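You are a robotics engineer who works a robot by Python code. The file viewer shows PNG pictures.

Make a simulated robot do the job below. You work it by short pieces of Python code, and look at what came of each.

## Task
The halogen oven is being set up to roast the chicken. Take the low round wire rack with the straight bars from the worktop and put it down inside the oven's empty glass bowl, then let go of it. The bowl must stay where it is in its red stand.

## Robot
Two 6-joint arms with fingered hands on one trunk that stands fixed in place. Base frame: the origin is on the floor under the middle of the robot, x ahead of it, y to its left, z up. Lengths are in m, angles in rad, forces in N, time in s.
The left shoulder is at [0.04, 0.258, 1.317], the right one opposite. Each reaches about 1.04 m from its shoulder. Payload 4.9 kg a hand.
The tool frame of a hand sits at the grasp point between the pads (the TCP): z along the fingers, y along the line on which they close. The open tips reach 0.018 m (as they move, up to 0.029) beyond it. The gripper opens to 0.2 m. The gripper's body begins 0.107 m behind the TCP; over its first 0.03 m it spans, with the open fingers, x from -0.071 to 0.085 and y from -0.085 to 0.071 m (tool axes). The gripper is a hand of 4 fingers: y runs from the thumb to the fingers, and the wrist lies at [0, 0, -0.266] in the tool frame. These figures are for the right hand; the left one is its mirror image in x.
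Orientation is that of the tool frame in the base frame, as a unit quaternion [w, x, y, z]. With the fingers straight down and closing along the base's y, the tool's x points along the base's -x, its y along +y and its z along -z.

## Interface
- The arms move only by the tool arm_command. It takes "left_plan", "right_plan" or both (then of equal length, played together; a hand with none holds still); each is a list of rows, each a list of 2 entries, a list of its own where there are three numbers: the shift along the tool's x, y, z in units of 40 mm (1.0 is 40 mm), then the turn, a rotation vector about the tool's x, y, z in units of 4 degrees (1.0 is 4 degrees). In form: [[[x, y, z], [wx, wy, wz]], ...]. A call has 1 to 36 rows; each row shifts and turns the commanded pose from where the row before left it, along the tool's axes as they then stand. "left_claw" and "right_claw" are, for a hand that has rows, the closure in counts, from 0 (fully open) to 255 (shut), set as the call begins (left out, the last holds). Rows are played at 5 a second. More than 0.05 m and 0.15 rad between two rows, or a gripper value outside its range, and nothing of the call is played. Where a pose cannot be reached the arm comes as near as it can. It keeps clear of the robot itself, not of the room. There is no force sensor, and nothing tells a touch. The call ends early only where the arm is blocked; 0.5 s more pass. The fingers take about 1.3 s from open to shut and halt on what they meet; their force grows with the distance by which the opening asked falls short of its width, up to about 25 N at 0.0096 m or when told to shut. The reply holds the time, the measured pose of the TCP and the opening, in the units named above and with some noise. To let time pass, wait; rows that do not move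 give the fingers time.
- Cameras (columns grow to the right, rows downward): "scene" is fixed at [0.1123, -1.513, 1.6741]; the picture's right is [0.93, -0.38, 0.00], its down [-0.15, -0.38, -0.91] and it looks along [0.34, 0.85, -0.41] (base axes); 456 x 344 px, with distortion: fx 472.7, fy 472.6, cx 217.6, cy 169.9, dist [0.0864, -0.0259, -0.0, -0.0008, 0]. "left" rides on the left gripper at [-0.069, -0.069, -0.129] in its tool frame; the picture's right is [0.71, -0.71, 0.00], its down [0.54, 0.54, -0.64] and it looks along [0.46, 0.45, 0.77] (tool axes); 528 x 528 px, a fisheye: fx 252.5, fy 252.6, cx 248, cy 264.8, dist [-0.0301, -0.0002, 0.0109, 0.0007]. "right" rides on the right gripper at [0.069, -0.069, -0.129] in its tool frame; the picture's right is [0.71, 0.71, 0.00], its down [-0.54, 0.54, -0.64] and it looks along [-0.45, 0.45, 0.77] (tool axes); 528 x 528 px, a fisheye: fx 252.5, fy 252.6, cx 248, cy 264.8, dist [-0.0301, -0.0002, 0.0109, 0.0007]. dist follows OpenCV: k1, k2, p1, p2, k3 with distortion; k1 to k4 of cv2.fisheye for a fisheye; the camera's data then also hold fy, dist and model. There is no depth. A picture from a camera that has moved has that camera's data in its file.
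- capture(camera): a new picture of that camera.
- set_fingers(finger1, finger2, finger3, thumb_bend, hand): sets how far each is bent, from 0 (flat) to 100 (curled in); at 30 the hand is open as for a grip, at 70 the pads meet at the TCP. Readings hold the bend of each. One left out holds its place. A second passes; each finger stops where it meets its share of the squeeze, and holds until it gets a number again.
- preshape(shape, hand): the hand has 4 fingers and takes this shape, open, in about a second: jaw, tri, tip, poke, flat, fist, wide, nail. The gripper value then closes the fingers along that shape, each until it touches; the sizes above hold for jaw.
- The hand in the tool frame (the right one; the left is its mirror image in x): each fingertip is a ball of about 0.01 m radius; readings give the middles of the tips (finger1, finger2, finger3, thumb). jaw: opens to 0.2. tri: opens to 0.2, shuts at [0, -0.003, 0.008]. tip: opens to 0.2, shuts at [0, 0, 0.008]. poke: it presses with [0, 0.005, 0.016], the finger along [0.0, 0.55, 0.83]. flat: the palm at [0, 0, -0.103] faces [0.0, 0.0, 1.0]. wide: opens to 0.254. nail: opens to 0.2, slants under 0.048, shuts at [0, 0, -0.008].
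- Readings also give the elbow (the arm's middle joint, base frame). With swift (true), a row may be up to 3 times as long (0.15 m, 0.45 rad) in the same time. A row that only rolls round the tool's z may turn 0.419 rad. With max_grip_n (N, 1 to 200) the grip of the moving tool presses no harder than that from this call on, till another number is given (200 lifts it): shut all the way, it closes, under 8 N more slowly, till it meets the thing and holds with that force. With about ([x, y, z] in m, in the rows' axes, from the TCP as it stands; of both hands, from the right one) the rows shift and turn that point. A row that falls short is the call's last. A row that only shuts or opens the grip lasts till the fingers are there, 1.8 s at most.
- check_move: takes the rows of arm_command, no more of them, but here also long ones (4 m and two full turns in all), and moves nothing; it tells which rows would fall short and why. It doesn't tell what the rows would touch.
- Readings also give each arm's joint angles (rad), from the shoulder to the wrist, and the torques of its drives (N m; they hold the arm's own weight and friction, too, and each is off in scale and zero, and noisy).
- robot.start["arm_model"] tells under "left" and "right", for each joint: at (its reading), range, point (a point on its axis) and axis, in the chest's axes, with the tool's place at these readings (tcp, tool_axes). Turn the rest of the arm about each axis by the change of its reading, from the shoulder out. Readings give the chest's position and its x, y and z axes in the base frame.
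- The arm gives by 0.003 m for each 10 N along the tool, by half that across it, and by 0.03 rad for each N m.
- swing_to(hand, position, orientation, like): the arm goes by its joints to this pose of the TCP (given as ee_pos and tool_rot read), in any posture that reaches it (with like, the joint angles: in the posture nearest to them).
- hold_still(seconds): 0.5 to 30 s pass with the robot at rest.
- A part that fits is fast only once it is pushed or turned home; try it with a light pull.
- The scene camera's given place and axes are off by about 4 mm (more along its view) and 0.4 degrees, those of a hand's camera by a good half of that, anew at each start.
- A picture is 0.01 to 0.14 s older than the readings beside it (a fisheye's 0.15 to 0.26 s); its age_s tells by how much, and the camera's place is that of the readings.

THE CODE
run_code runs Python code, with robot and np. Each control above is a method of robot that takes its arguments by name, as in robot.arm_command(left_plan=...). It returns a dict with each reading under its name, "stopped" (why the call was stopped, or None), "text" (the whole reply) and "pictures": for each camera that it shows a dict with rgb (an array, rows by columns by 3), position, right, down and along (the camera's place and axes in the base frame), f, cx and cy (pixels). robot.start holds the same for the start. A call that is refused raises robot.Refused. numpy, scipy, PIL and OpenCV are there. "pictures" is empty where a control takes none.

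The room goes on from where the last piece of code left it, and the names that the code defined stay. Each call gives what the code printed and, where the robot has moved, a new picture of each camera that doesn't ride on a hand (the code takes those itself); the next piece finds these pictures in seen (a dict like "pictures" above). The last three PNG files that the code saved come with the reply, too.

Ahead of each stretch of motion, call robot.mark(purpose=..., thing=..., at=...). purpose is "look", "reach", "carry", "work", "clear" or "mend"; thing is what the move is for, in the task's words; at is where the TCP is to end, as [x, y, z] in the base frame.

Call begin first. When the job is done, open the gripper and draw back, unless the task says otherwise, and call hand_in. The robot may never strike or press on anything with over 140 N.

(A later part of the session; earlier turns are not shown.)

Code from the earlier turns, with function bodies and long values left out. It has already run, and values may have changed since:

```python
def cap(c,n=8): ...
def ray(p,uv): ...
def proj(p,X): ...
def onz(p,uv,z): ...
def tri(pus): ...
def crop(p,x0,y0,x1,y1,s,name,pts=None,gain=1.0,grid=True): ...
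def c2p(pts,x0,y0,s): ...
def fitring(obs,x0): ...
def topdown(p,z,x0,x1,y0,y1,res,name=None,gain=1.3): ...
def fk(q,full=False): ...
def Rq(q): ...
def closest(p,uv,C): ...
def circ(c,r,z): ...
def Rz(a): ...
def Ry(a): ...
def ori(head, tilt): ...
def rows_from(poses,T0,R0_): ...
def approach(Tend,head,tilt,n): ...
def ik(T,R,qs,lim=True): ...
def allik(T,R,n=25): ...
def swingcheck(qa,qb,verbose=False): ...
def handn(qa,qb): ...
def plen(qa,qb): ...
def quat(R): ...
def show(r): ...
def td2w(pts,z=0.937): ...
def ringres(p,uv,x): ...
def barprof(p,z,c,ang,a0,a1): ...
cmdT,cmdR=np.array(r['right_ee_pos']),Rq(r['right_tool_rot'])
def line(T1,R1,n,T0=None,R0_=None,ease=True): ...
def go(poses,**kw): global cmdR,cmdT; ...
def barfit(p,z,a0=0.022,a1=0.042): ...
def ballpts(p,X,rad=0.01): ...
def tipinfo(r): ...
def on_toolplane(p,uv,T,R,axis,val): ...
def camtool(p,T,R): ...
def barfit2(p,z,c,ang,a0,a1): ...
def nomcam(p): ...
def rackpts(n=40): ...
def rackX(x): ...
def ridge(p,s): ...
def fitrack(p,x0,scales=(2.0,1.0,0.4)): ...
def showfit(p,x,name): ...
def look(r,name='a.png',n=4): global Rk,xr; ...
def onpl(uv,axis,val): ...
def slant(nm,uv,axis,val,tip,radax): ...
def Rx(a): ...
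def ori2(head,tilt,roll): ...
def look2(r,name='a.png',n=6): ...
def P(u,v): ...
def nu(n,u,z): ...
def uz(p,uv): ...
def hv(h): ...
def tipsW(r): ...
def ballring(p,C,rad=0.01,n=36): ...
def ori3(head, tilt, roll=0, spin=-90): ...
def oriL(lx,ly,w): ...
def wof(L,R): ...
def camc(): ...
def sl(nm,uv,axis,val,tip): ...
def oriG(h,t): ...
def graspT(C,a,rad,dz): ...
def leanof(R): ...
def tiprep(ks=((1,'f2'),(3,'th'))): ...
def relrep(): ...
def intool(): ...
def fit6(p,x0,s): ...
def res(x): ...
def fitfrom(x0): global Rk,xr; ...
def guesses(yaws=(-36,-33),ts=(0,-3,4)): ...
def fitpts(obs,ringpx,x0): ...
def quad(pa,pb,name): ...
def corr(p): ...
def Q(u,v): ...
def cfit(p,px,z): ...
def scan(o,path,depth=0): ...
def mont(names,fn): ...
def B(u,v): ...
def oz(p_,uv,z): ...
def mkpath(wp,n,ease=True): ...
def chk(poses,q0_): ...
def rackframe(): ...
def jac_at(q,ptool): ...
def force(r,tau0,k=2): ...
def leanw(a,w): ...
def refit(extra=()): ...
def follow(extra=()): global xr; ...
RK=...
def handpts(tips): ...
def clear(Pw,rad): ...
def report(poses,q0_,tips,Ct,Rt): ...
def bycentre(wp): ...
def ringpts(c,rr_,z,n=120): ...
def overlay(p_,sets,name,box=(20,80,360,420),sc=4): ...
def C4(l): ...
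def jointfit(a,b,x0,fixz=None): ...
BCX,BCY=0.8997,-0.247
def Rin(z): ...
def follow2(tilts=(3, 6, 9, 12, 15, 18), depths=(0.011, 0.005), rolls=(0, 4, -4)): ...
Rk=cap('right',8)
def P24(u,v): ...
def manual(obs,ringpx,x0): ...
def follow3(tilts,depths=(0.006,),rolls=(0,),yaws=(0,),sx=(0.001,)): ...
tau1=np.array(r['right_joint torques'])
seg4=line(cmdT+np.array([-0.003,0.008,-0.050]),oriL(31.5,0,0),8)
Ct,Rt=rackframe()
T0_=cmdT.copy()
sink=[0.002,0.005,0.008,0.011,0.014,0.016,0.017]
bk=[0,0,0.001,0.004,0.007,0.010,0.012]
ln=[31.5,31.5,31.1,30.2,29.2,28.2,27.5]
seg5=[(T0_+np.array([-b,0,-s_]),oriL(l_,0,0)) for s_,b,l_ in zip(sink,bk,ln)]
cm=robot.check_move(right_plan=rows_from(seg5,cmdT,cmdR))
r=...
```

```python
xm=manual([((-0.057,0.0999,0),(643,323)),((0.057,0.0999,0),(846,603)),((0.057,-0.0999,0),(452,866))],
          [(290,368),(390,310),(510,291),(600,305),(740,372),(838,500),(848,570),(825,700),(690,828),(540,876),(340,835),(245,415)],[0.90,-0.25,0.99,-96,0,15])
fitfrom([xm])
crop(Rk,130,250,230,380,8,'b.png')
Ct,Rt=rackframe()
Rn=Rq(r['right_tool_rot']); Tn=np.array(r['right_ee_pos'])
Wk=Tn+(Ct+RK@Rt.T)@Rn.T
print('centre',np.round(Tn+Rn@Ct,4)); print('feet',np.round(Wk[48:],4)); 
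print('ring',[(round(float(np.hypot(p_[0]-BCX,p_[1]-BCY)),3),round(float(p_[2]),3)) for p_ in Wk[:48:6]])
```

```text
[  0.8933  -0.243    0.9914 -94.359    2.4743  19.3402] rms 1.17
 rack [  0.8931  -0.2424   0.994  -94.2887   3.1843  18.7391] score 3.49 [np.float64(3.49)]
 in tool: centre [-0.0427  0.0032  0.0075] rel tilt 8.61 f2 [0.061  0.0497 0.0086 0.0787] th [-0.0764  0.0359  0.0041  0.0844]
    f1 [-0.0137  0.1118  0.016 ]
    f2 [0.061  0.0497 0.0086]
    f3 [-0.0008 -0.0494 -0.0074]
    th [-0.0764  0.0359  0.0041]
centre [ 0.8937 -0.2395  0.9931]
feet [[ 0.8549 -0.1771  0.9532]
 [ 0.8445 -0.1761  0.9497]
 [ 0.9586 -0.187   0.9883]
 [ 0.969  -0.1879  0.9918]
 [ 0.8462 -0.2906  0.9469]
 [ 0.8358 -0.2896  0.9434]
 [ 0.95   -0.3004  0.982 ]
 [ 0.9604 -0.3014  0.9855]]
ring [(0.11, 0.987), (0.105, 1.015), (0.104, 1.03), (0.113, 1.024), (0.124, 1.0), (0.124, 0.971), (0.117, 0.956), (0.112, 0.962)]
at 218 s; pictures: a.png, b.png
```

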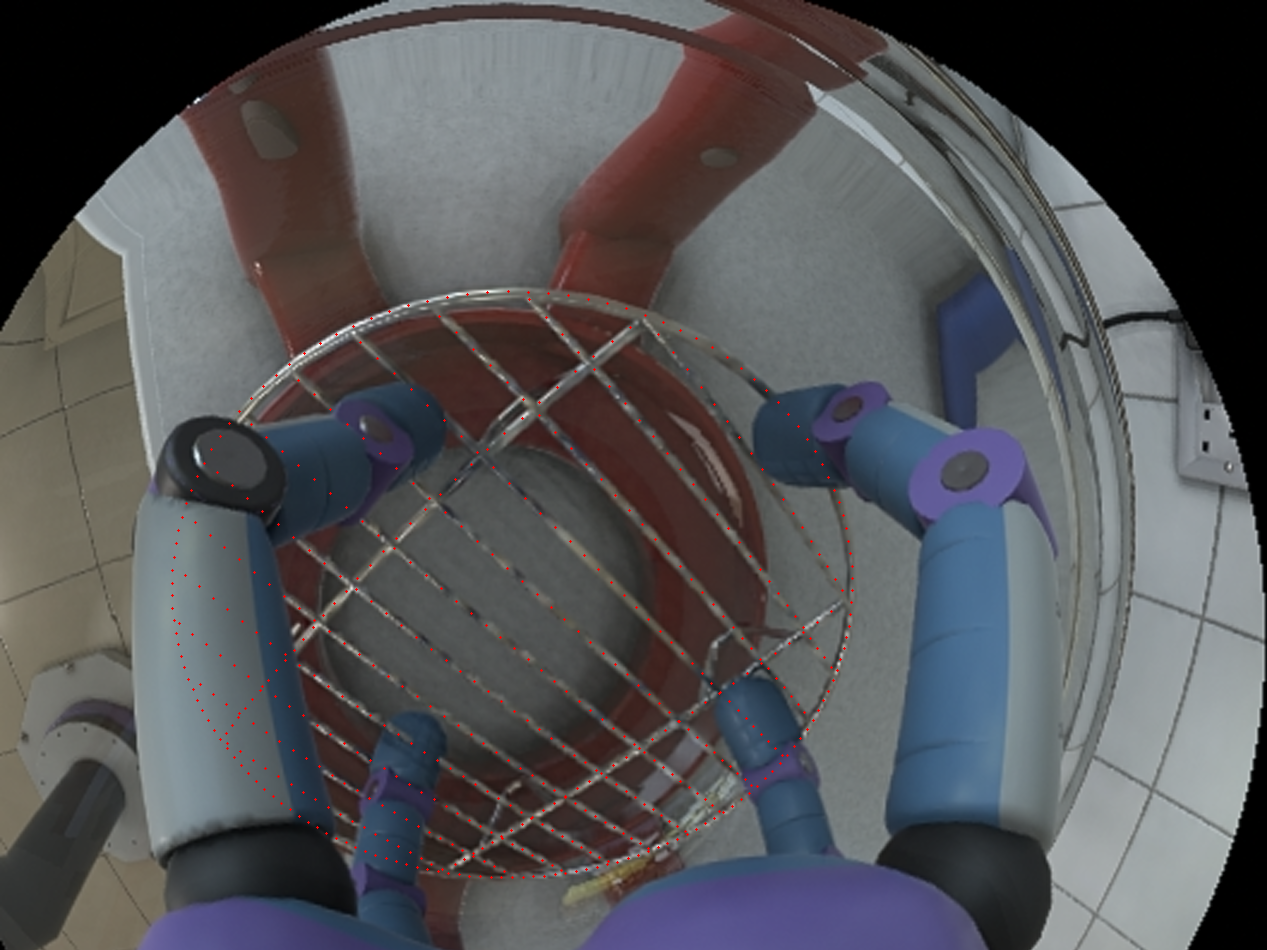

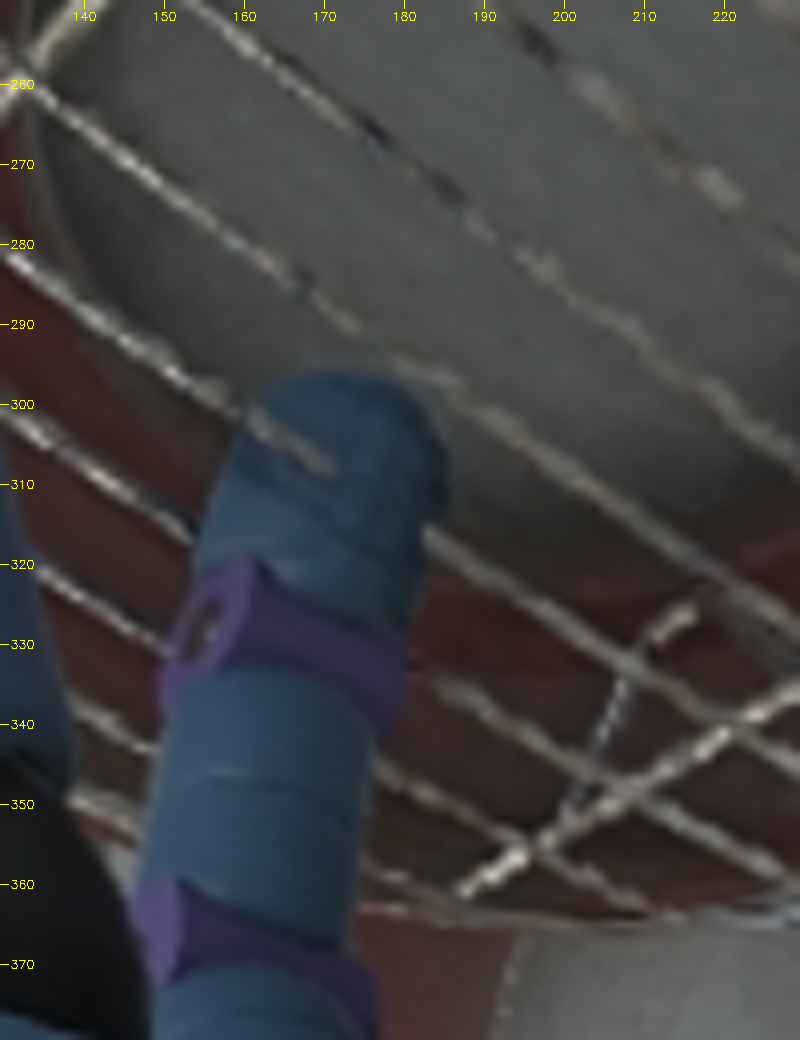

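```python
r=robot.arm_command(right_plan=[[[0,0,0],[0,0,0]]],right_claw=152); show(r)
force(r,tau1); print(tipsW(r))
gs=[[x_,-0.245,0.969+0.06*np.sin(np.radians(t_))+dz,-94,1,t_] for x_ in (0.895,0.902,0.909,0.916) for t_,dz in ((0,0),(10,0),(18,0.004),(21,0.008))]
fitfrom(gs)
Sx=cap('scene',8); crop(Sx,220,100,360,240,7,'c.png')
```

```text
t 218.8 stopped None pos [0.9275, -0.2368, 1.0193] rot [-0.002, 0.971, 0.0, 0.237] gap 0.1018 wide bend [60.0, 59.0, 39.0, 51.0]
 tips [[0.0391, 0.0008, 0.0025], [0.0101, 0.0414, 0.002], [-0.0869, -0.0003, 0.0089], [0.0, -0.0518, 0.0044]]
 q [1.272, -0.026, 0.0, 0.422, 0.398, -1.44, 2.009] tau [39.02, -1.52, -0.14, 13.29, 0.04, 0.76, -0.01]
 dtau [ 0.1  -0.39 -0.08 -0.33  0.01 -0.07  0.02] F on world [-0.4  0.1 -0.2] along w -0.0
[[ 0.96335578 -0.23762738  1.03509172]
 [ 0.93742497 -0.27820148  1.02201711]
 [ 0.85447183 -0.23638294  0.97136648]
 [ 0.92947796 -0.18498331  1.0155962 ]]
 rack [  0.8972  -0.2428   0.9957 -94.3567   0.1824  20.437 ] score 3.07 [np.float64(1.34), np.float64(1.63), np.float64(3.07), np.float64(3.07), np.float64(0.78), np.float64(1.42), np.float64(1.69), np.float64(3.07), np.float64(1.77), np.float64(1.61), np.float64(1.88), np.float64(3.07), np.float64(1.3), np.float64(0.77), np.float64(1.88), np.float64(2.16)]
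 in tool: centre [-0.0379  0.0029  0.0068] rel tilt 7.11 f2 [0.0354 0.0497 0.0097 0.061 ] th [-0.057   0.0334  0.0085  0.0661]
    f1 [-0.007   0.0756  0.0139]
    f2 [0.0354 0.0497 0.0097]
    f3 [-0.     -0.0484 -0.008 ]
    th [-0.057   0.0334  0.0085]
at 219 s; pictures: scene, a.png, c.png
```

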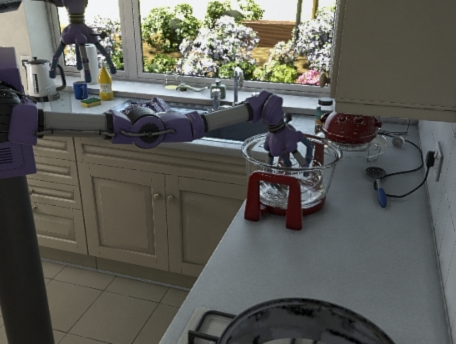

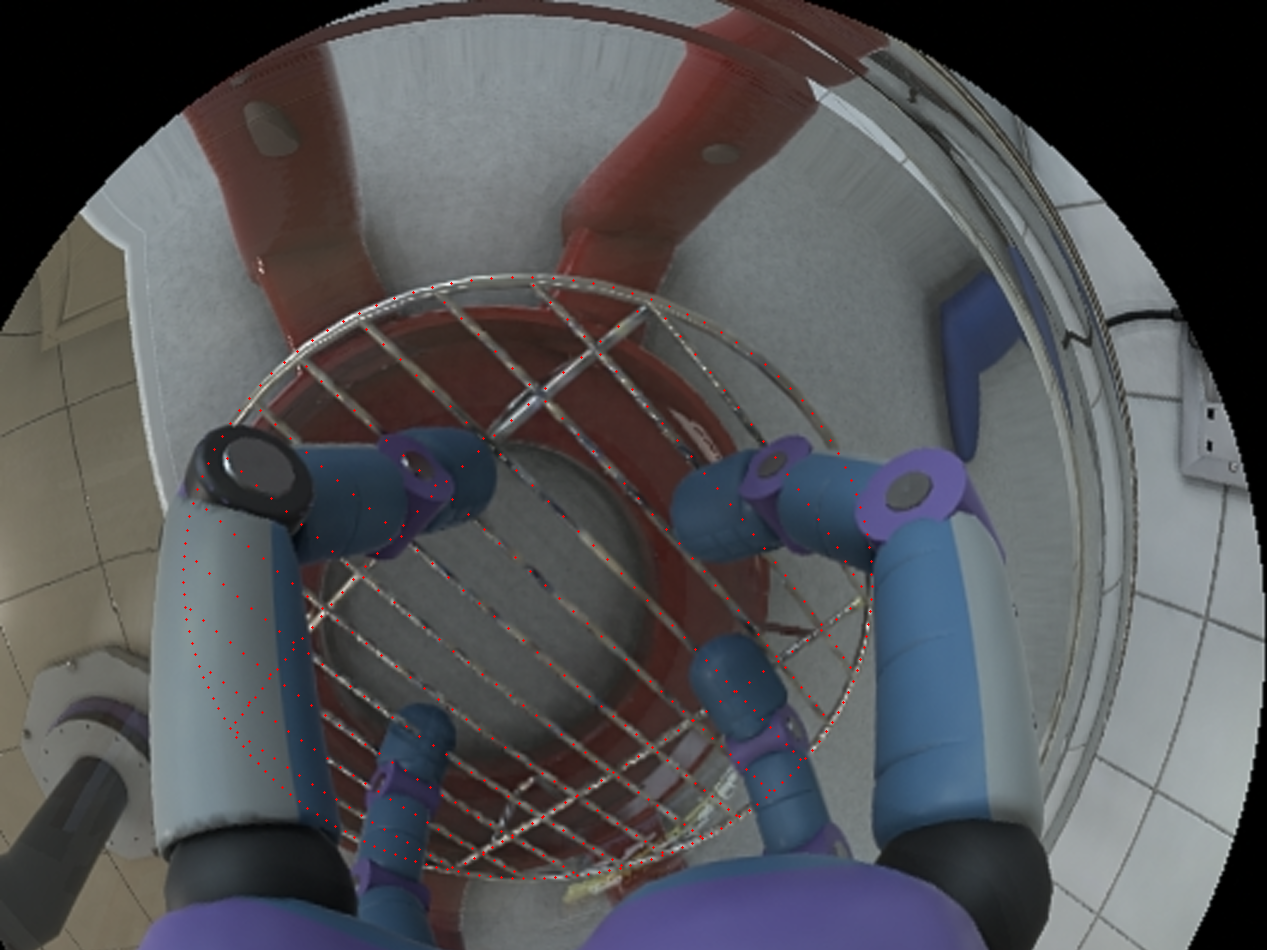

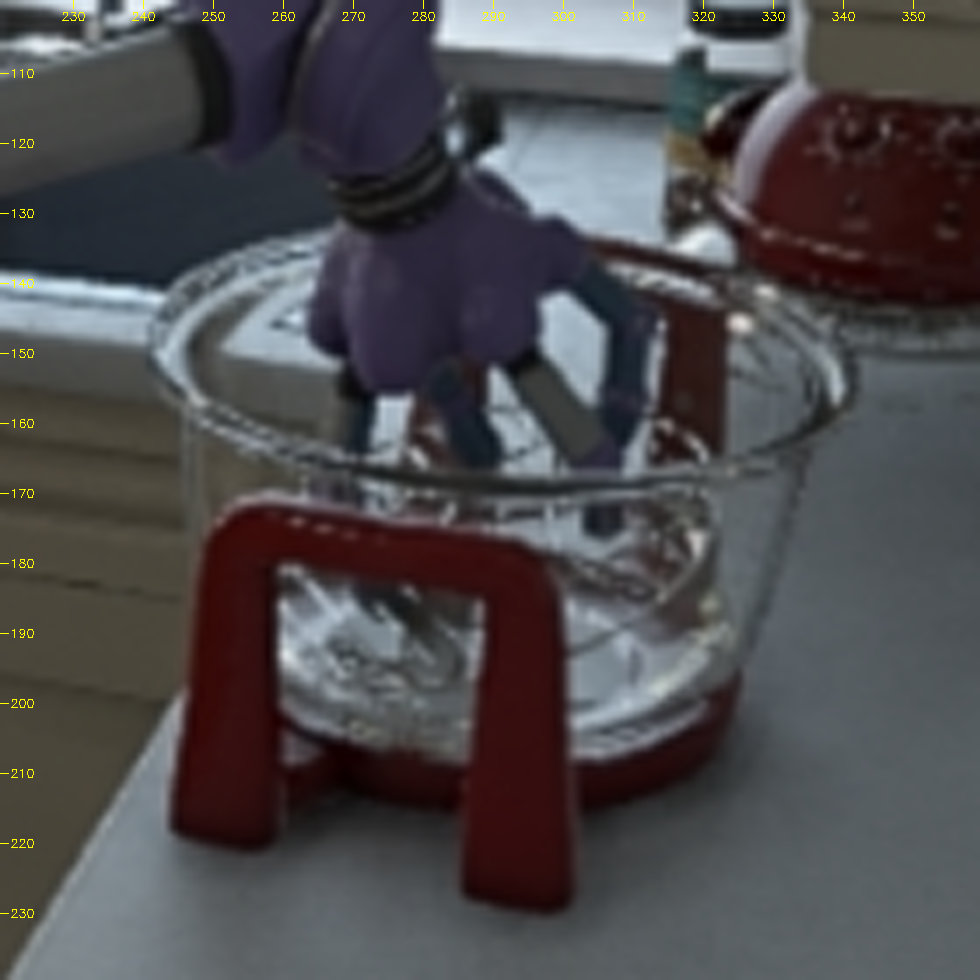

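```python
r=robot.arm_command(right_plan=[[[0,0,0],[0,0,0]]],right_claw=255); show(r)
force(r,tau1); print(tipsW(r))
gs=[[x_,-0.245,0.969+0.06*np.sin(np.radians(t_))+dz,-94,0,t_] for x_ in (0.895,0.902,0.909,0.916) for t_,dz in ((0,0),(10,0),(18,0.004),(21,0.008))]
fitfrom(gs)
Sx=cap('scene',8); crop(Sx,220,100,360,240,7,'c.png')
```

```text
t 219.5 stopped None pos [0.9276, -0.2368, 1.0194] rot [-0.002, 0.971, -0.001, 0.237] gap 0.1016 wide bend [61.0, 58.0, 39.0, 51.0]
 tips [[0.0371, 0.0, 0.0017], [0.0105, 0.0421, 0.0029], [-0.087, -0.0002, 0.0105], [0.0007, -0.0525, 0.0055]]
 q [1.272, -0.026, 0.0, 0.422, 0.398, -1.44, 2.009] tau [38.65, -1.57, -0.08, 13.68, 0.01, 0.75, -0.02]
 dtau [-0.27 -0.44 -0.02  0.06 -0.02 -0.08  0.01] F on world [-0.4  0.   0.1] along w -0.1
[[ 0.96131129 -0.23690152  1.03498329]
 [ 0.93821344 -0.27892005  1.02147986]
 [ 0.85522089 -0.23631248  0.97000044]
 [ 0.93080744 -0.18428378  1.01507003]]
 rack [  0.8979  -0.2415   0.9946 -93.8555   1.1728  19.1355] score 3.21 [np.float64(1.36), np.float64(3.21), np.float64(2.46), np.float64(3.21), np.float64(0.89), np.float64(1.41), np.float64(1.95), np.float64(1.24), np.float64(1.78), np.float64(1.62), np.float64(1.23), np.float64(1.24), np.float64(1.84), np.float64(2.22), np.float64(2.1), np.float64(2.16)]
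 in tool: centre [-0.038   0.0016  0.0082] rel tilt 8.35 f2 [0.0372 0.0499 0.0121 0.0622] th [-0.0565  0.0341  0.0086  0.066 ]
    f1 [-0.0065  0.0731  0.0174]
    f2 [0.0372 0.0499 0.0121]
    f3 [ 0.0014 -0.0482 -0.0094]
    th [-0.0565  0.0341  0.0086]
at 219 s; pictures: scene, a.png, c.png
```

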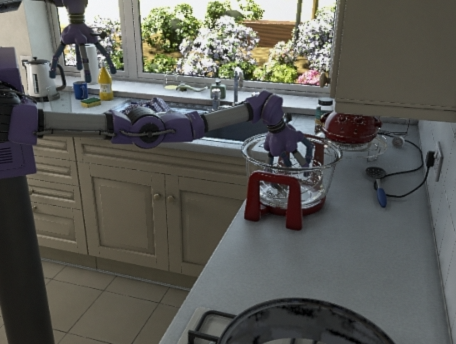

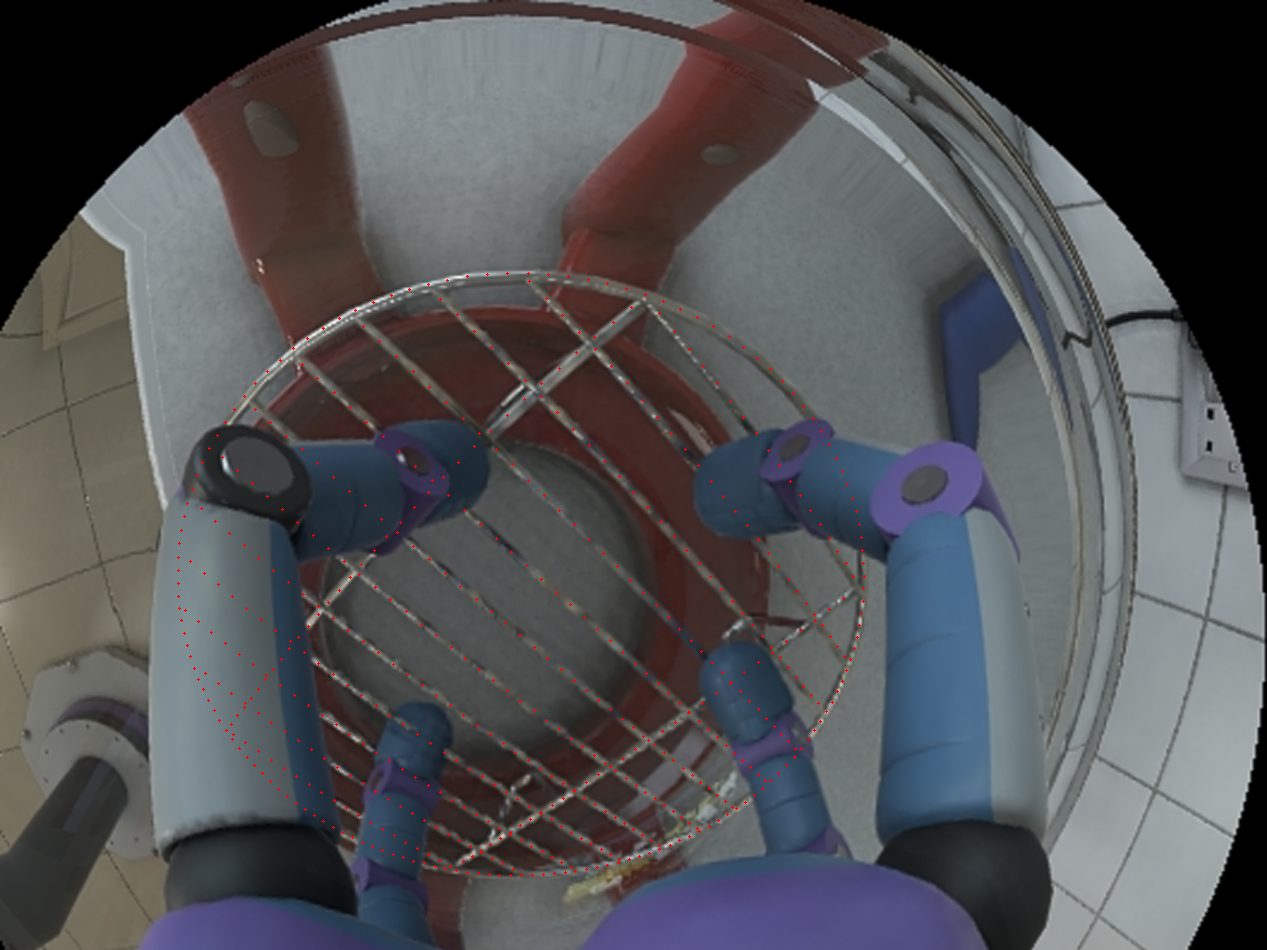

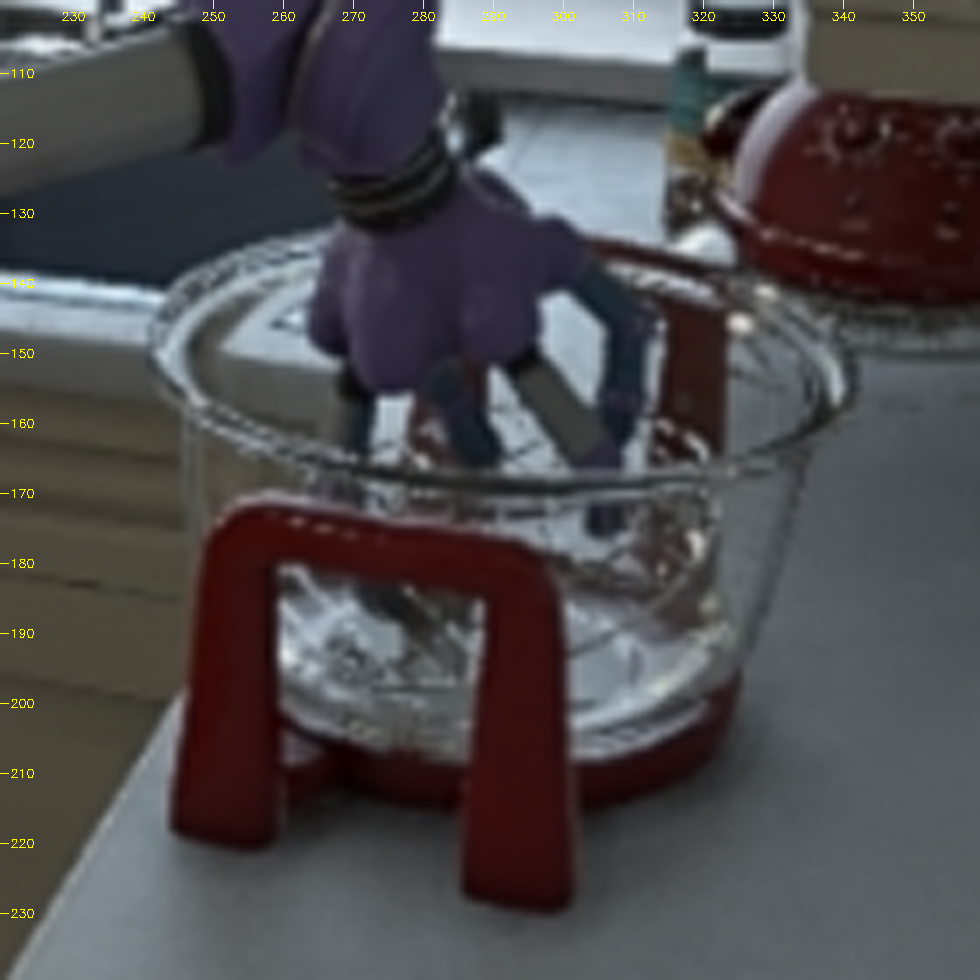

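```python
robot.mark(purpose="mend", thing="low round wire rack", at=[0.957,-0.244,1.038])
seg6=line(np.array([0.9545,-0.242,1.0365]),oriL(34.3,0,0),5)
Ct,Rt=rackframe()
report([(T_+np.array([0.0025,-0.002,0.0013]),R__) for T_,R__ in seg6],r['right_joint angles'],r['right_fingertips'],Ct,Rt)
cm=robot.check_move(right_plan=rows_from(seg6,cmdT,cmdR)); print(cm['text'])
def rackrep():
    global Ct,Rt
    Ct,Rt=rackframe()
    Rn=Rq(r['right_tool_rot']); Tn=np.array(r['right_ee_pos'])
    Wk=Tn+(Ct+RK@Rt.T)@Rn.T
    print('centre',np.round(Tn+Rn@Ct,4),'feet z',np.round(Wk[48::2,2],4))
    print('ring',[(round(float(np.hypot(p_[0]-BCX,p_[1]-BCY)),3),round(float(p_[2]),3)) for p_ in Wk[:48:6]])
if 'every row is in reach' in cm['text']:
    r=go(seg6); force(r,tau1)
    follow3((6,9,12),rolls=(0,3),yaws=(-7,-4),depths=(0.008,)); rackrep()
    crop(Rk,130,250,230,380,8,'b.png')
```

```text
[ 0.932 -0.238  1.022] c [ 0.903 -0.239  0.997] q [ 1.26 -0.03  0.44  0.39 -1.43  2.01] 0.0 rack b,h [0.001 0.048] hand b,c,k,h [0.009 0.151 0.156 0.087]
[ 0.939 -0.239  1.026] c [ 0.91  -0.241  1.   ] q [ 1.27 -0.03  0.43  0.38 -1.39  1.99] 0.0 rack b,h [0.001 0.052] hand b,c,k,h [0.011 0.147 0.154 0.09 ]
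[ 0.946 -0.241  1.031] c [ 0.918 -0.243  1.004] q [ 1.27 -0.02  0.42  0.36 -1.35  1.97] 0.0 rack b,h [0.001 0.056] hand b,c,k,h [0.014 0.142 0.152 0.092]
[ 0.953 -0.243  1.035] c [ 0.925 -0.245  1.007] q [ 1.28 -0.02  0.41  0.35 -1.31  1.96] 0.0 rack b,h [0.003 0.06 ] hand b,c,k,h [0.016 0.138 0.15  0.094]
[ 0.957 -0.244  1.038] c [ 0.93  -0.246  1.01 ] q [ 1.29 -0.02  0.4   0.34 -1.28  1.95] 0.0 rack b,h [0.004 0.063] hand b,c,k,h [0.018 0.135 0.149 0.096]
every row is in reach
right fingertips at the last pose, as now bent (base frame): [[0.988, -0.245, 1.057], [0.967, -0.287, 1.041], [0.891, -0.245, 0.981], [0.959, -0.193, 1.033]]
t 221.0 stopped None pos [0.9566, -0.245, 1.0378] rot [-0.002, 0.956, -0.001, 0.295] gap 0.1009 wide bend [61.0, 58.0, 39.0, 51.0]
 tips [[0.0371, 0.0, 0.0017], [0.0081, 0.0402, 0.0029], [-0.0874, -0.0024, 0.0088], [0.0007, -0.0525, 0.0055]]
 q [1.293, -0.016, 0.0, 0.389, 0.344, -1.274, 1.941] tau [40.17, -1.46, -0.22, 14.14, -0.07, 1.03, -0.01]
 err [ 0.0021 -0.003   0.0013] [ 0.25  0.   -0.04]
 dtau [ 1.25 -0.33 -0.16  0.52 -0.1   0.2   0.02] F on world [ 0.7 -0.2  0.9] along w -0.0
 rack [  0.93    -0.2502   1.0112 -94.3029   0.6908  26.5438] score 3.87 
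 in tool: centre [-0.038   0.0024  0.0075] rel tilt 7.85 f2 [0.0347 0.0476 0.0099 0.0589] th [-0.0573  0.034   0.0087  0.0666]
    f1 [-0.0073  0.0732  0.0161]
    f2 [0.0347 0.0476 0.0099]
    f3 [-0.0015 -0.049  -0.0079]
    th [-0.0573  0.034   0.0087]

centre [ 0.9295 -0.2473  1.0102] feet z [0.9623 1.0113 0.9607 1.0097]
ring [(0.118, 1.009), (0.132, 1.046), (0.134, 1.062), (0.133, 1.048), (0.122, 1.012), (0.096, 0.975), (0.075, 0.958), (0.091, 0.972)]
at 221 s; pictures: scene, a.png, b.png
```

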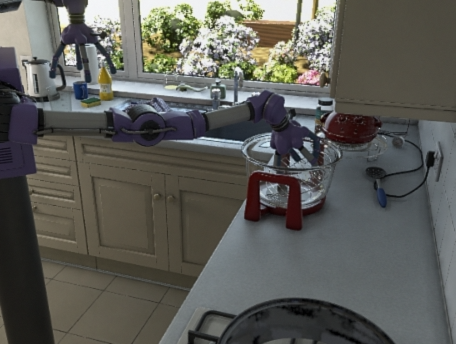

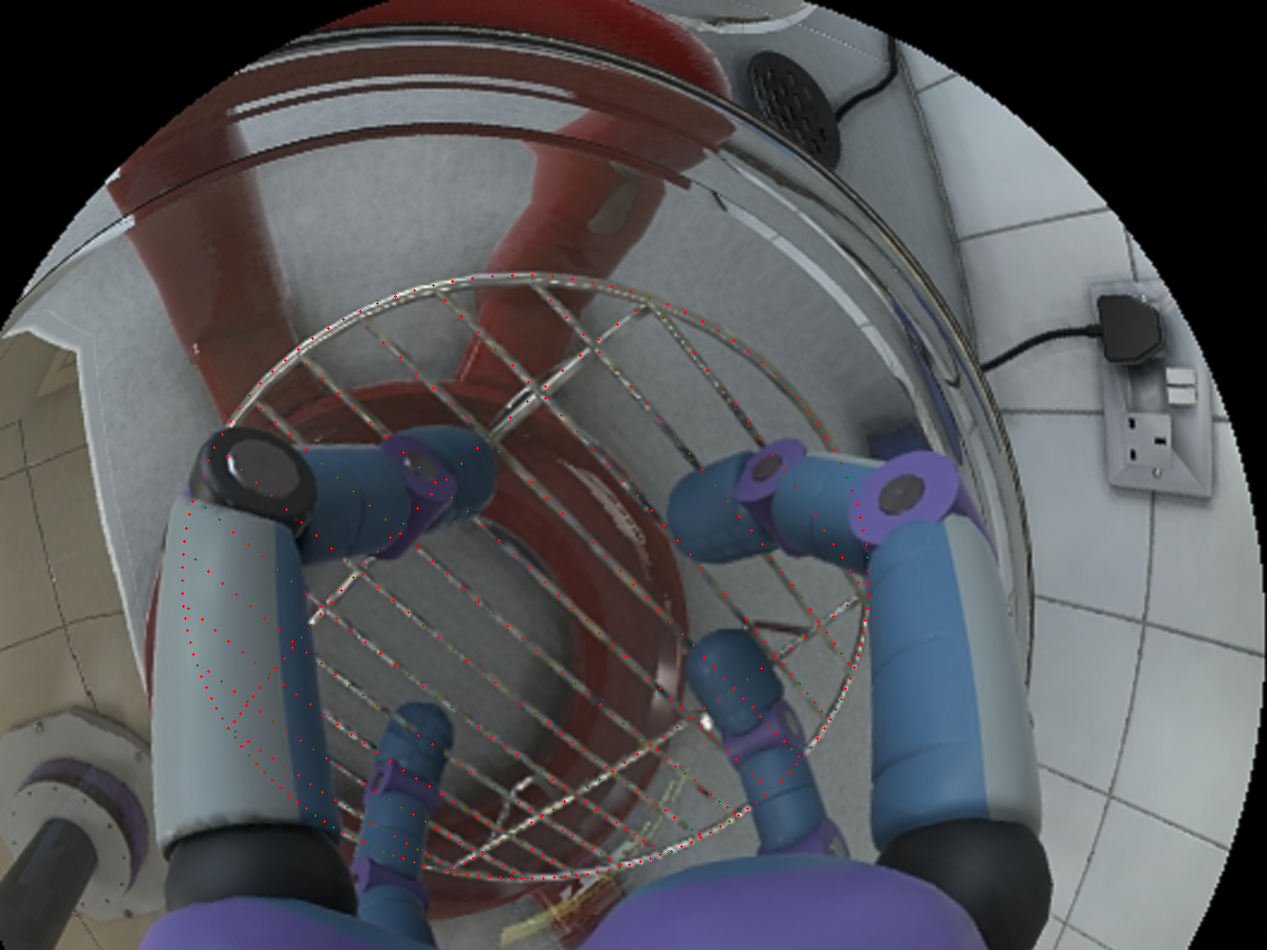

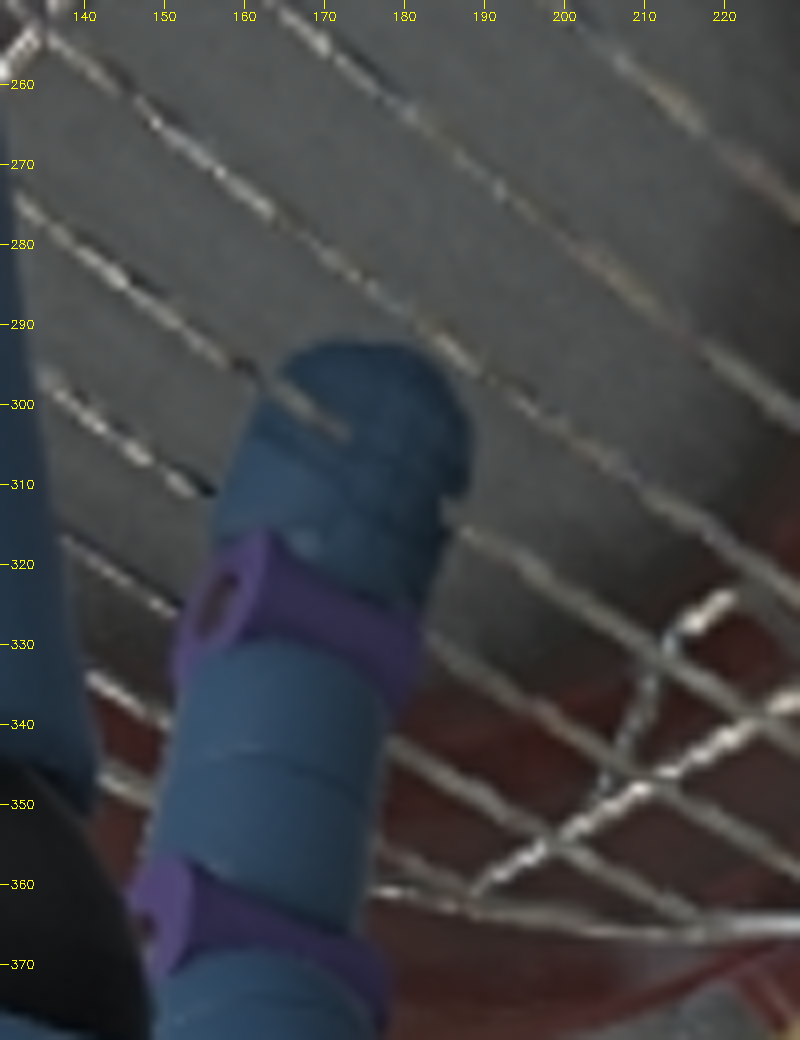

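```python
r=robot.set_fingers(finger3=16,hand='right'); show(r); force(r,tau1); print(tipsW(r))
follow3((26,30,34,38),rolls=(0,3),yaws=(-7,-4),depths=(0.008,0.003)); rackrep()
crop(Rk,110,270,210,400,8,'b.png')
```

```text
t 221.9 stopped None pos [0.9575, -0.2437, 1.0381] rot [-0.001, 0.955, -0.002, 0.296] gap 0.0438 fingers bend [61.0, 60.0, 30.0, 52.0]
 tips [[0.0371, 0.0, 0.0017], [-0.0031, 0.0396, 0.0036], [-0.1107, -0.0017, 0.0038], [-0.0004, -0.046, 0.0031]]
 q [1.292, -0.017, 0.0, 0.391, 0.342, -1.274, 1.944] tau [39.11, 0.0, -0.09, 13.55, -0.39, 0.69, -0.06]
 dtau [ 0.19  1.13 -0.03 -0.07 -0.42 -0.14 -0.03] F on world [ 0.2 -1.3 -0.1] along w -1.2
[[ 0.98905775 -0.24386251  1.05768014]
 [ 0.95685159 -0.28328331  1.03325528]
 [ 0.86836057 -0.24150868  0.97236431]
 [ 0.95907191 -0.19769644  1.03545957]]
 rack [   0.9149   -0.2587    0.9977 -101.5381   11.9923   15.6959] score 1.94 
 in tool: centre [-0.058   0.0128  0.0106] rel tilt 16.41 f2 [0.01   0.0549 0.0257 0.0558] th [-0.0728  0.0361  0.015   0.0813]
    f1 [-0.0392  0.0815  0.0332]
    f2 [0.01   0.0549 0.0257]
    f3 [ 0.0003 -0.0541 -0.0103]
    th [-0.0728  0.0361  0.015 ]

centre [ 0.9156 -0.2563  0.9965] feet z [0.9684 0.9977 0.9446 0.9738]
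ring [(0.121, 0.972), (0.133, 1.001), (0.13, 1.028), (0.12, 1.036), (0.11, 1.021), (0.101, 0.992), (0.095, 0.966), (0.103, 0.957)]
at 222 s; pictures: scene, a.png, b.png
```

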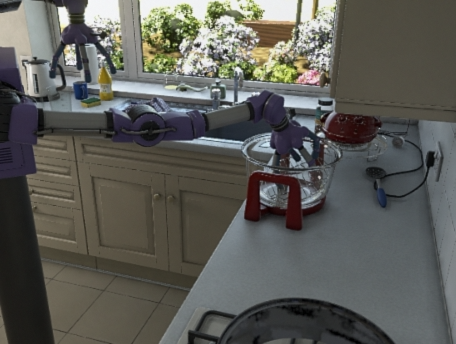

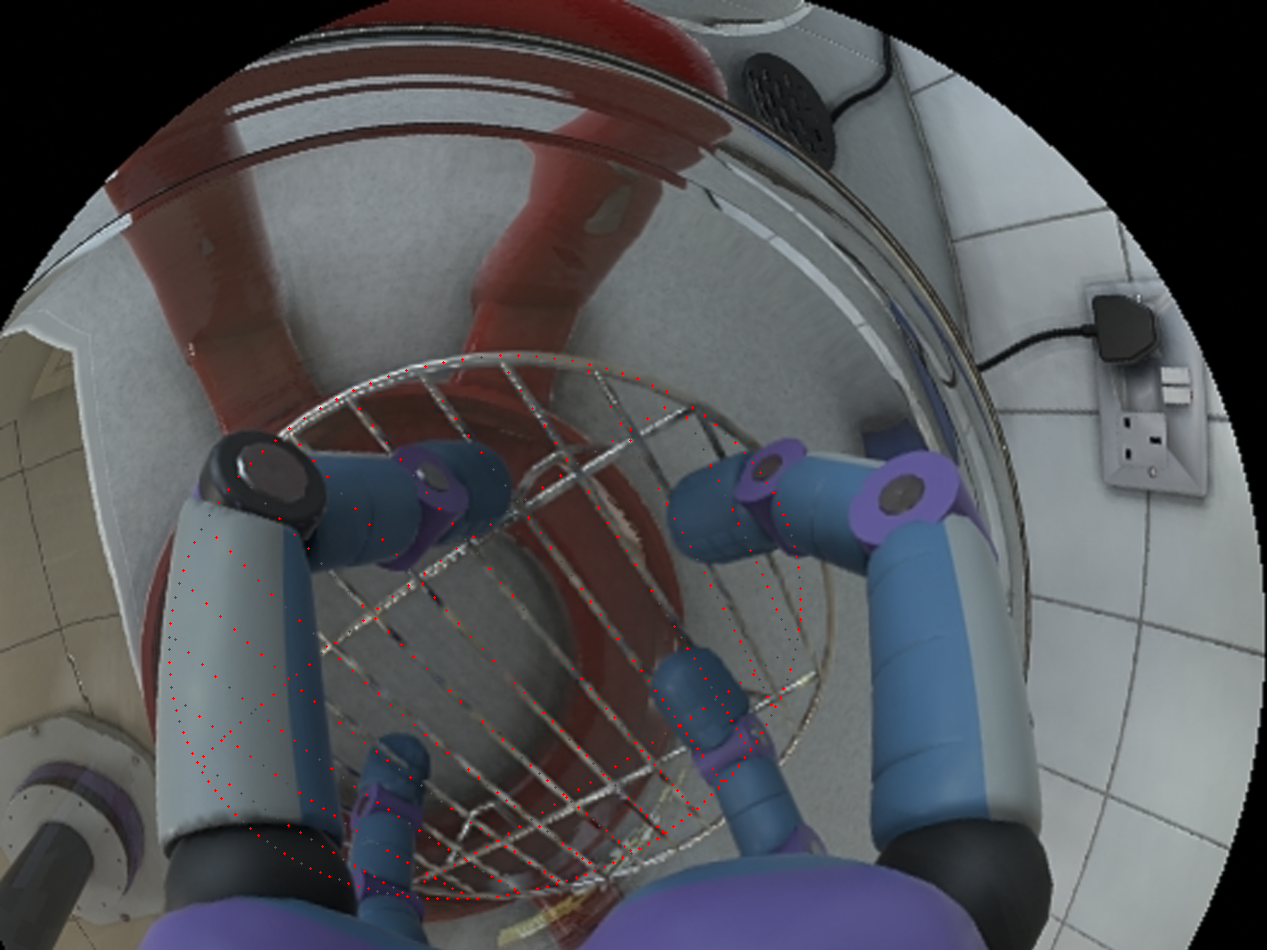

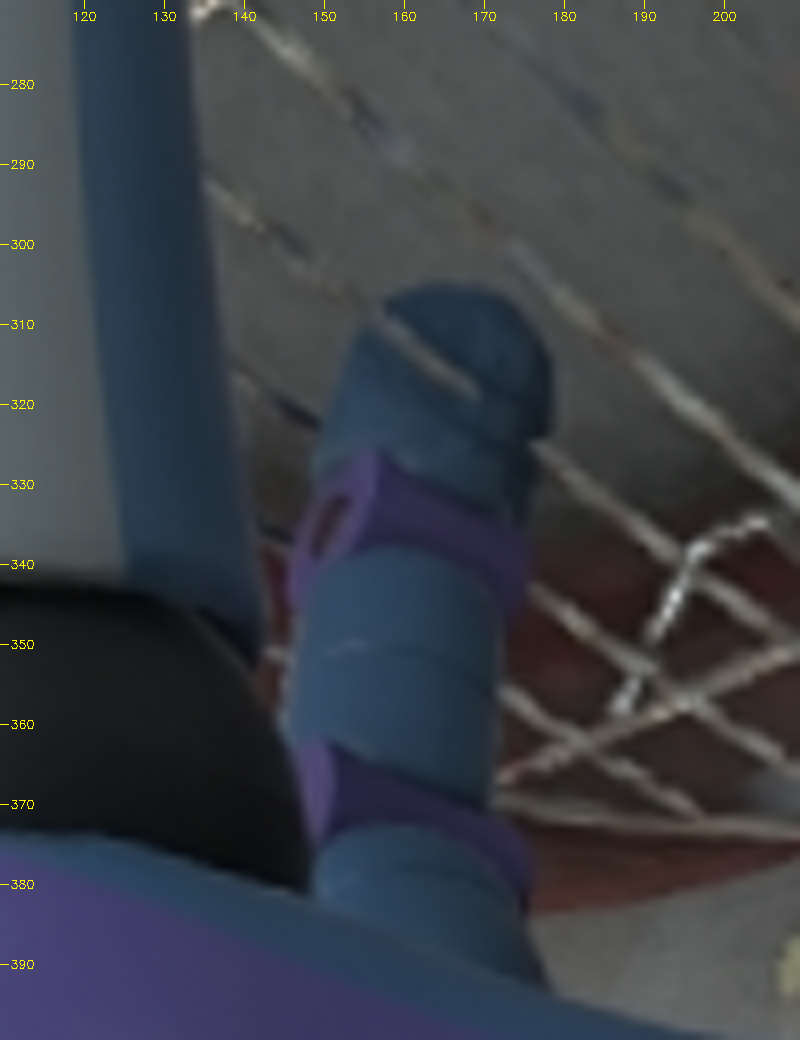

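```python
xm=manual([((-0.057,0.0999,0),(695,407)),((0.057,0.0999,0),(815,675)),((0.057,-0.0999,0),(415,880))],
          [(290,430),(390,378),(510,356),(600,367),(730,428),(830,580),(829,650),(795,745),(720,825),(560,888),(480,896)],[0.91,-0.26,1.0,-102,5,20])
fitfrom([xm]); rackrep()
crop(Rk,150,160,360,340,5,'b.png')
Sx=cap('scene',8); crop(Sx,220,100,360,240,7,'c.png')
```

```text
[   0.9155   -0.2603    0.9991 -102.5291    7.2541   23.3866] rms 1.13
 rack [   0.9149   -0.2593    1.0036 -101.1603    8.8374   23.309 ] score 2.87 [np.float64(2.87)]
 in tool: centre [-0.0547  0.0134  0.0057] rel tilt 9.75 f2 [0.0128 0.0551 0.0124 0.0566] th [-0.0709  0.0373  0.0082  0.0801]
    f1 [-0.0354  0.0838  0.0186]
    f2 [0.0128 0.0551 0.0124]
    f3 [-0.001  -0.0574 -0.0085]
    th [-0.0709  0.0373  0.0082]
centre [ 0.9156 -0.2569  1.0024] feet z [0.9652 1.0083 0.9476 0.9907]
ring [(0.123, 0.984), (0.132, 1.022), (0.125, 1.048), (0.117, 1.048), (0.11, 1.021), (0.099, 0.983), (0.09, 0.957), (0.101, 0.957)]
at 222 s; pictures: a.png, b.png, c.png
```

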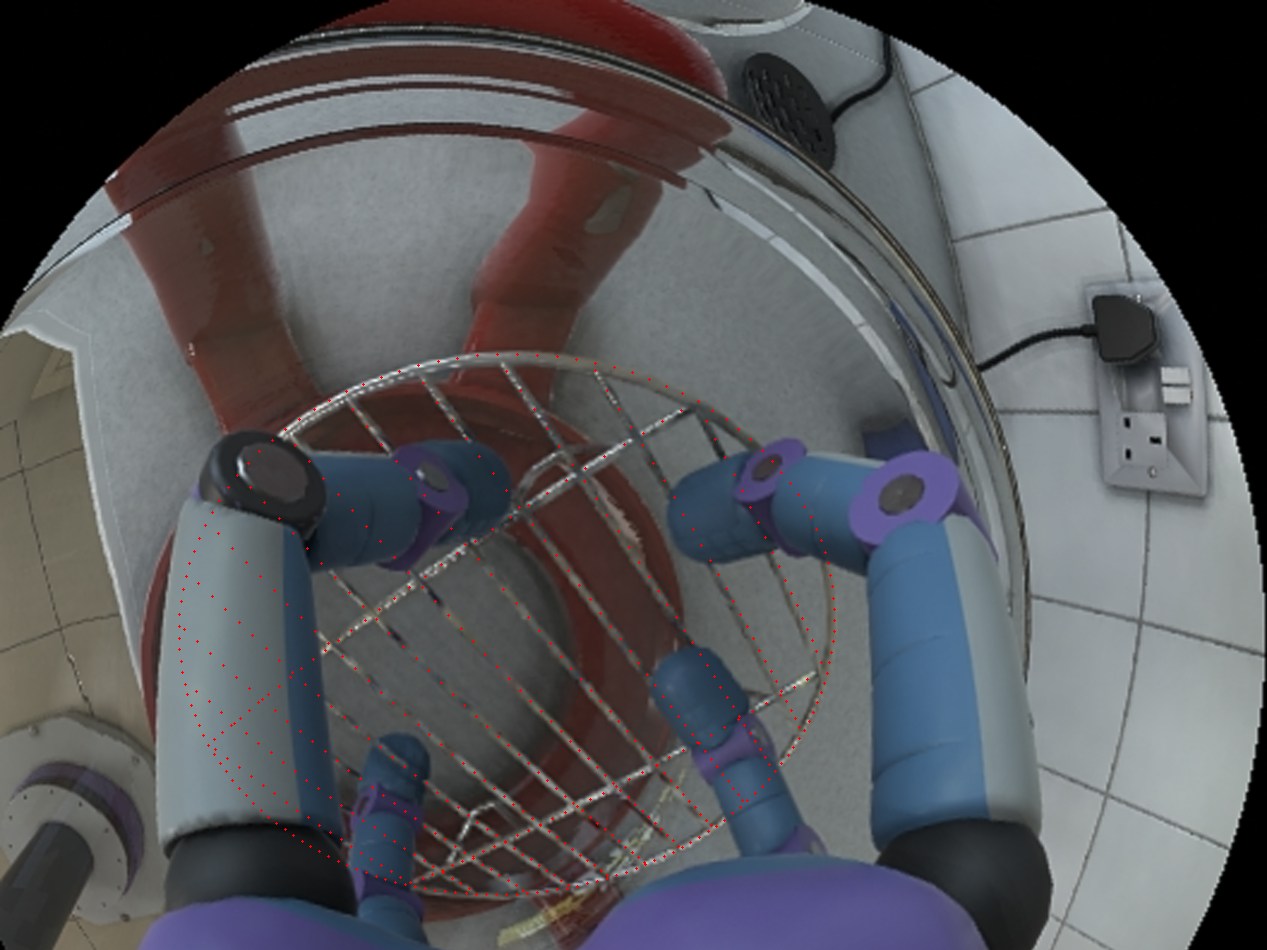

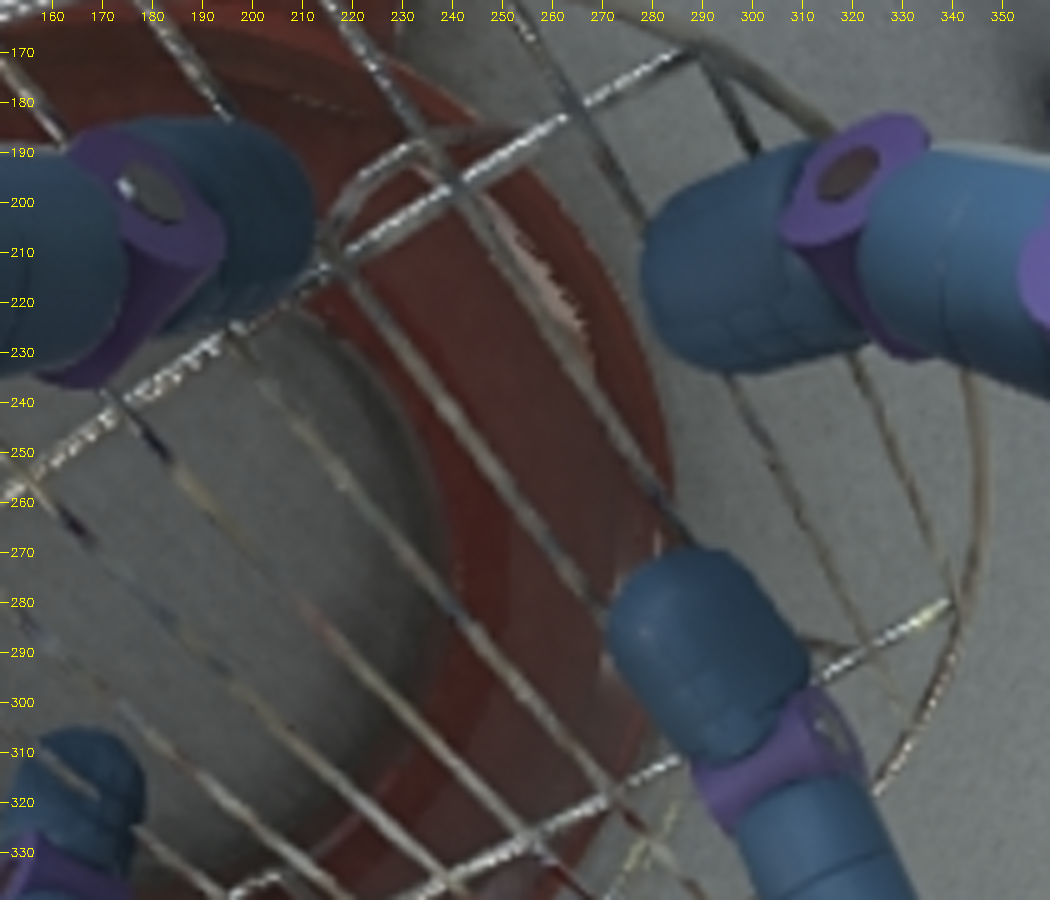

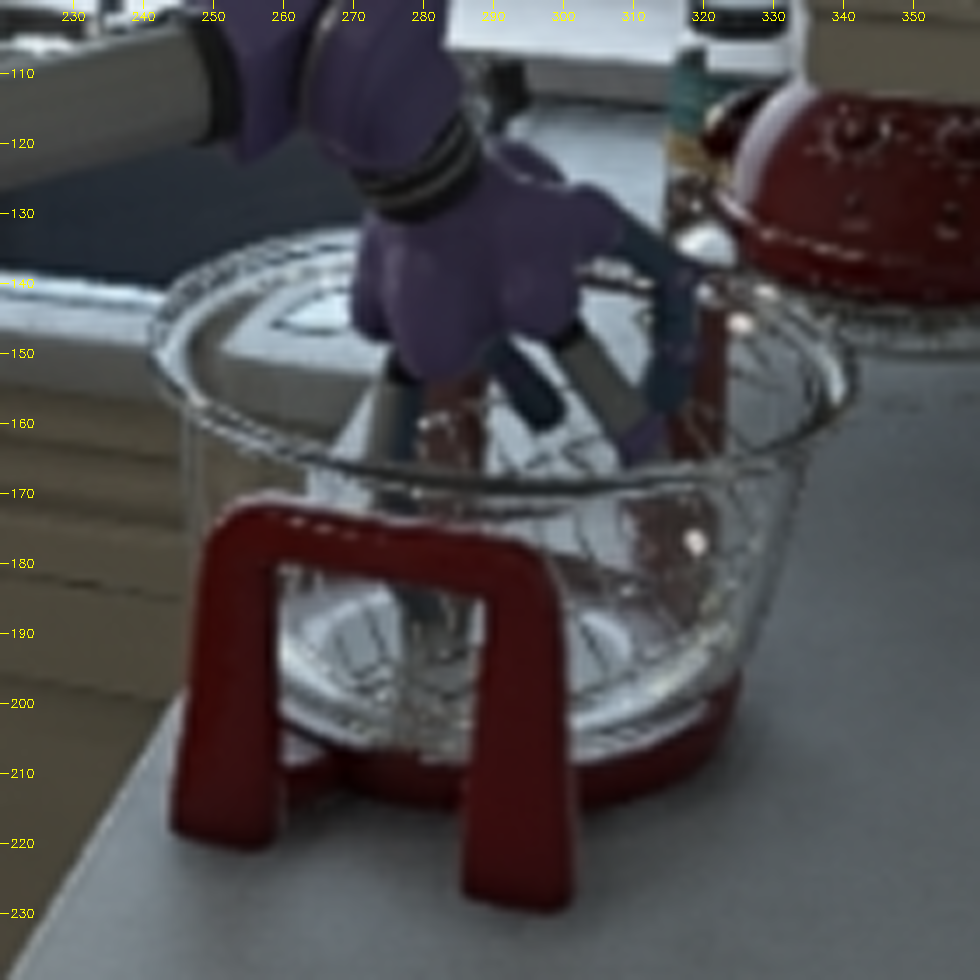

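```python
r=robot.hold_still(seconds=1.0); show(r); force(r,tau1); print(tipsW(r))
follow3((24,28,32,36),rolls=(0,4,8),yaws=(-16,-11,-6),depths=(0.006,)); rackrep()
crop(Rk,110,270,210,400,8,'b.png')
```

```text
t 222.9 stopped None pos [0.9575, -0.2439, 1.0381] rot [-0.001, 0.955, -0.002, 0.296] gap 0.0444 fingers bend [61.0, 60.0, 28.0, 52.0]
 tips [[0.0371, 0.0, 0.0017], [-0.0031, 0.0396, 0.0036], [-0.1134, -0.0024, 0.0022], [-0.0004, -0.046, 0.0031]]
 q [1.292, -0.017, 0.0, 0.391, 0.342, -1.274, 1.944] tau [38.76, 0.82, -0.28, 13.72, -0.48, 0.7, -0.1]
 dtau [-0.16  1.95 -0.22  0.1  -0.51 -0.13 -0.07] F on world [ 0.5 -1.7 -0.2] along w -1.5
[[ 0.98905775 -0.24406251  1.05768014]
 [ 0.95685159 -0.28348331  1.03325528]
 [ 0.86523124 -0.24099793  0.97215901]
 [ 0.95907191 -0.19789644  1.03545957]]
 rack [   0.907    -0.2553    0.9767 -100.6114    3.257    -6.6477] score 1.15 
 in tool: centre [-0.0763  0.0093  0.0235] rel tilt 40.31 f2 [0.0175 0.0468 0.0647 0.0499] th [-0.0669  0.0334  0.0604  0.0748]
    f1 [-0.0285  0.0684  0.0891]
    f2 [0.0175 0.0468 0.0647]
    f3 [-0.0035 -0.0434 -0.0086]
    th [-0.0669  0.0334  0.0604]

centre [ 0.9078 -0.2529  0.9755] feet z [0.9583 0.9457 0.9517 0.9391]
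ring [(0.121, 0.969), (0.125, 0.961), (0.125, 0.962), (0.12, 0.971), (0.113, 0.982), (0.106, 0.99), (0.107, 0.989), (0.114, 0.98)]
at 223 s; pictures: scene, a.png, b.png
```

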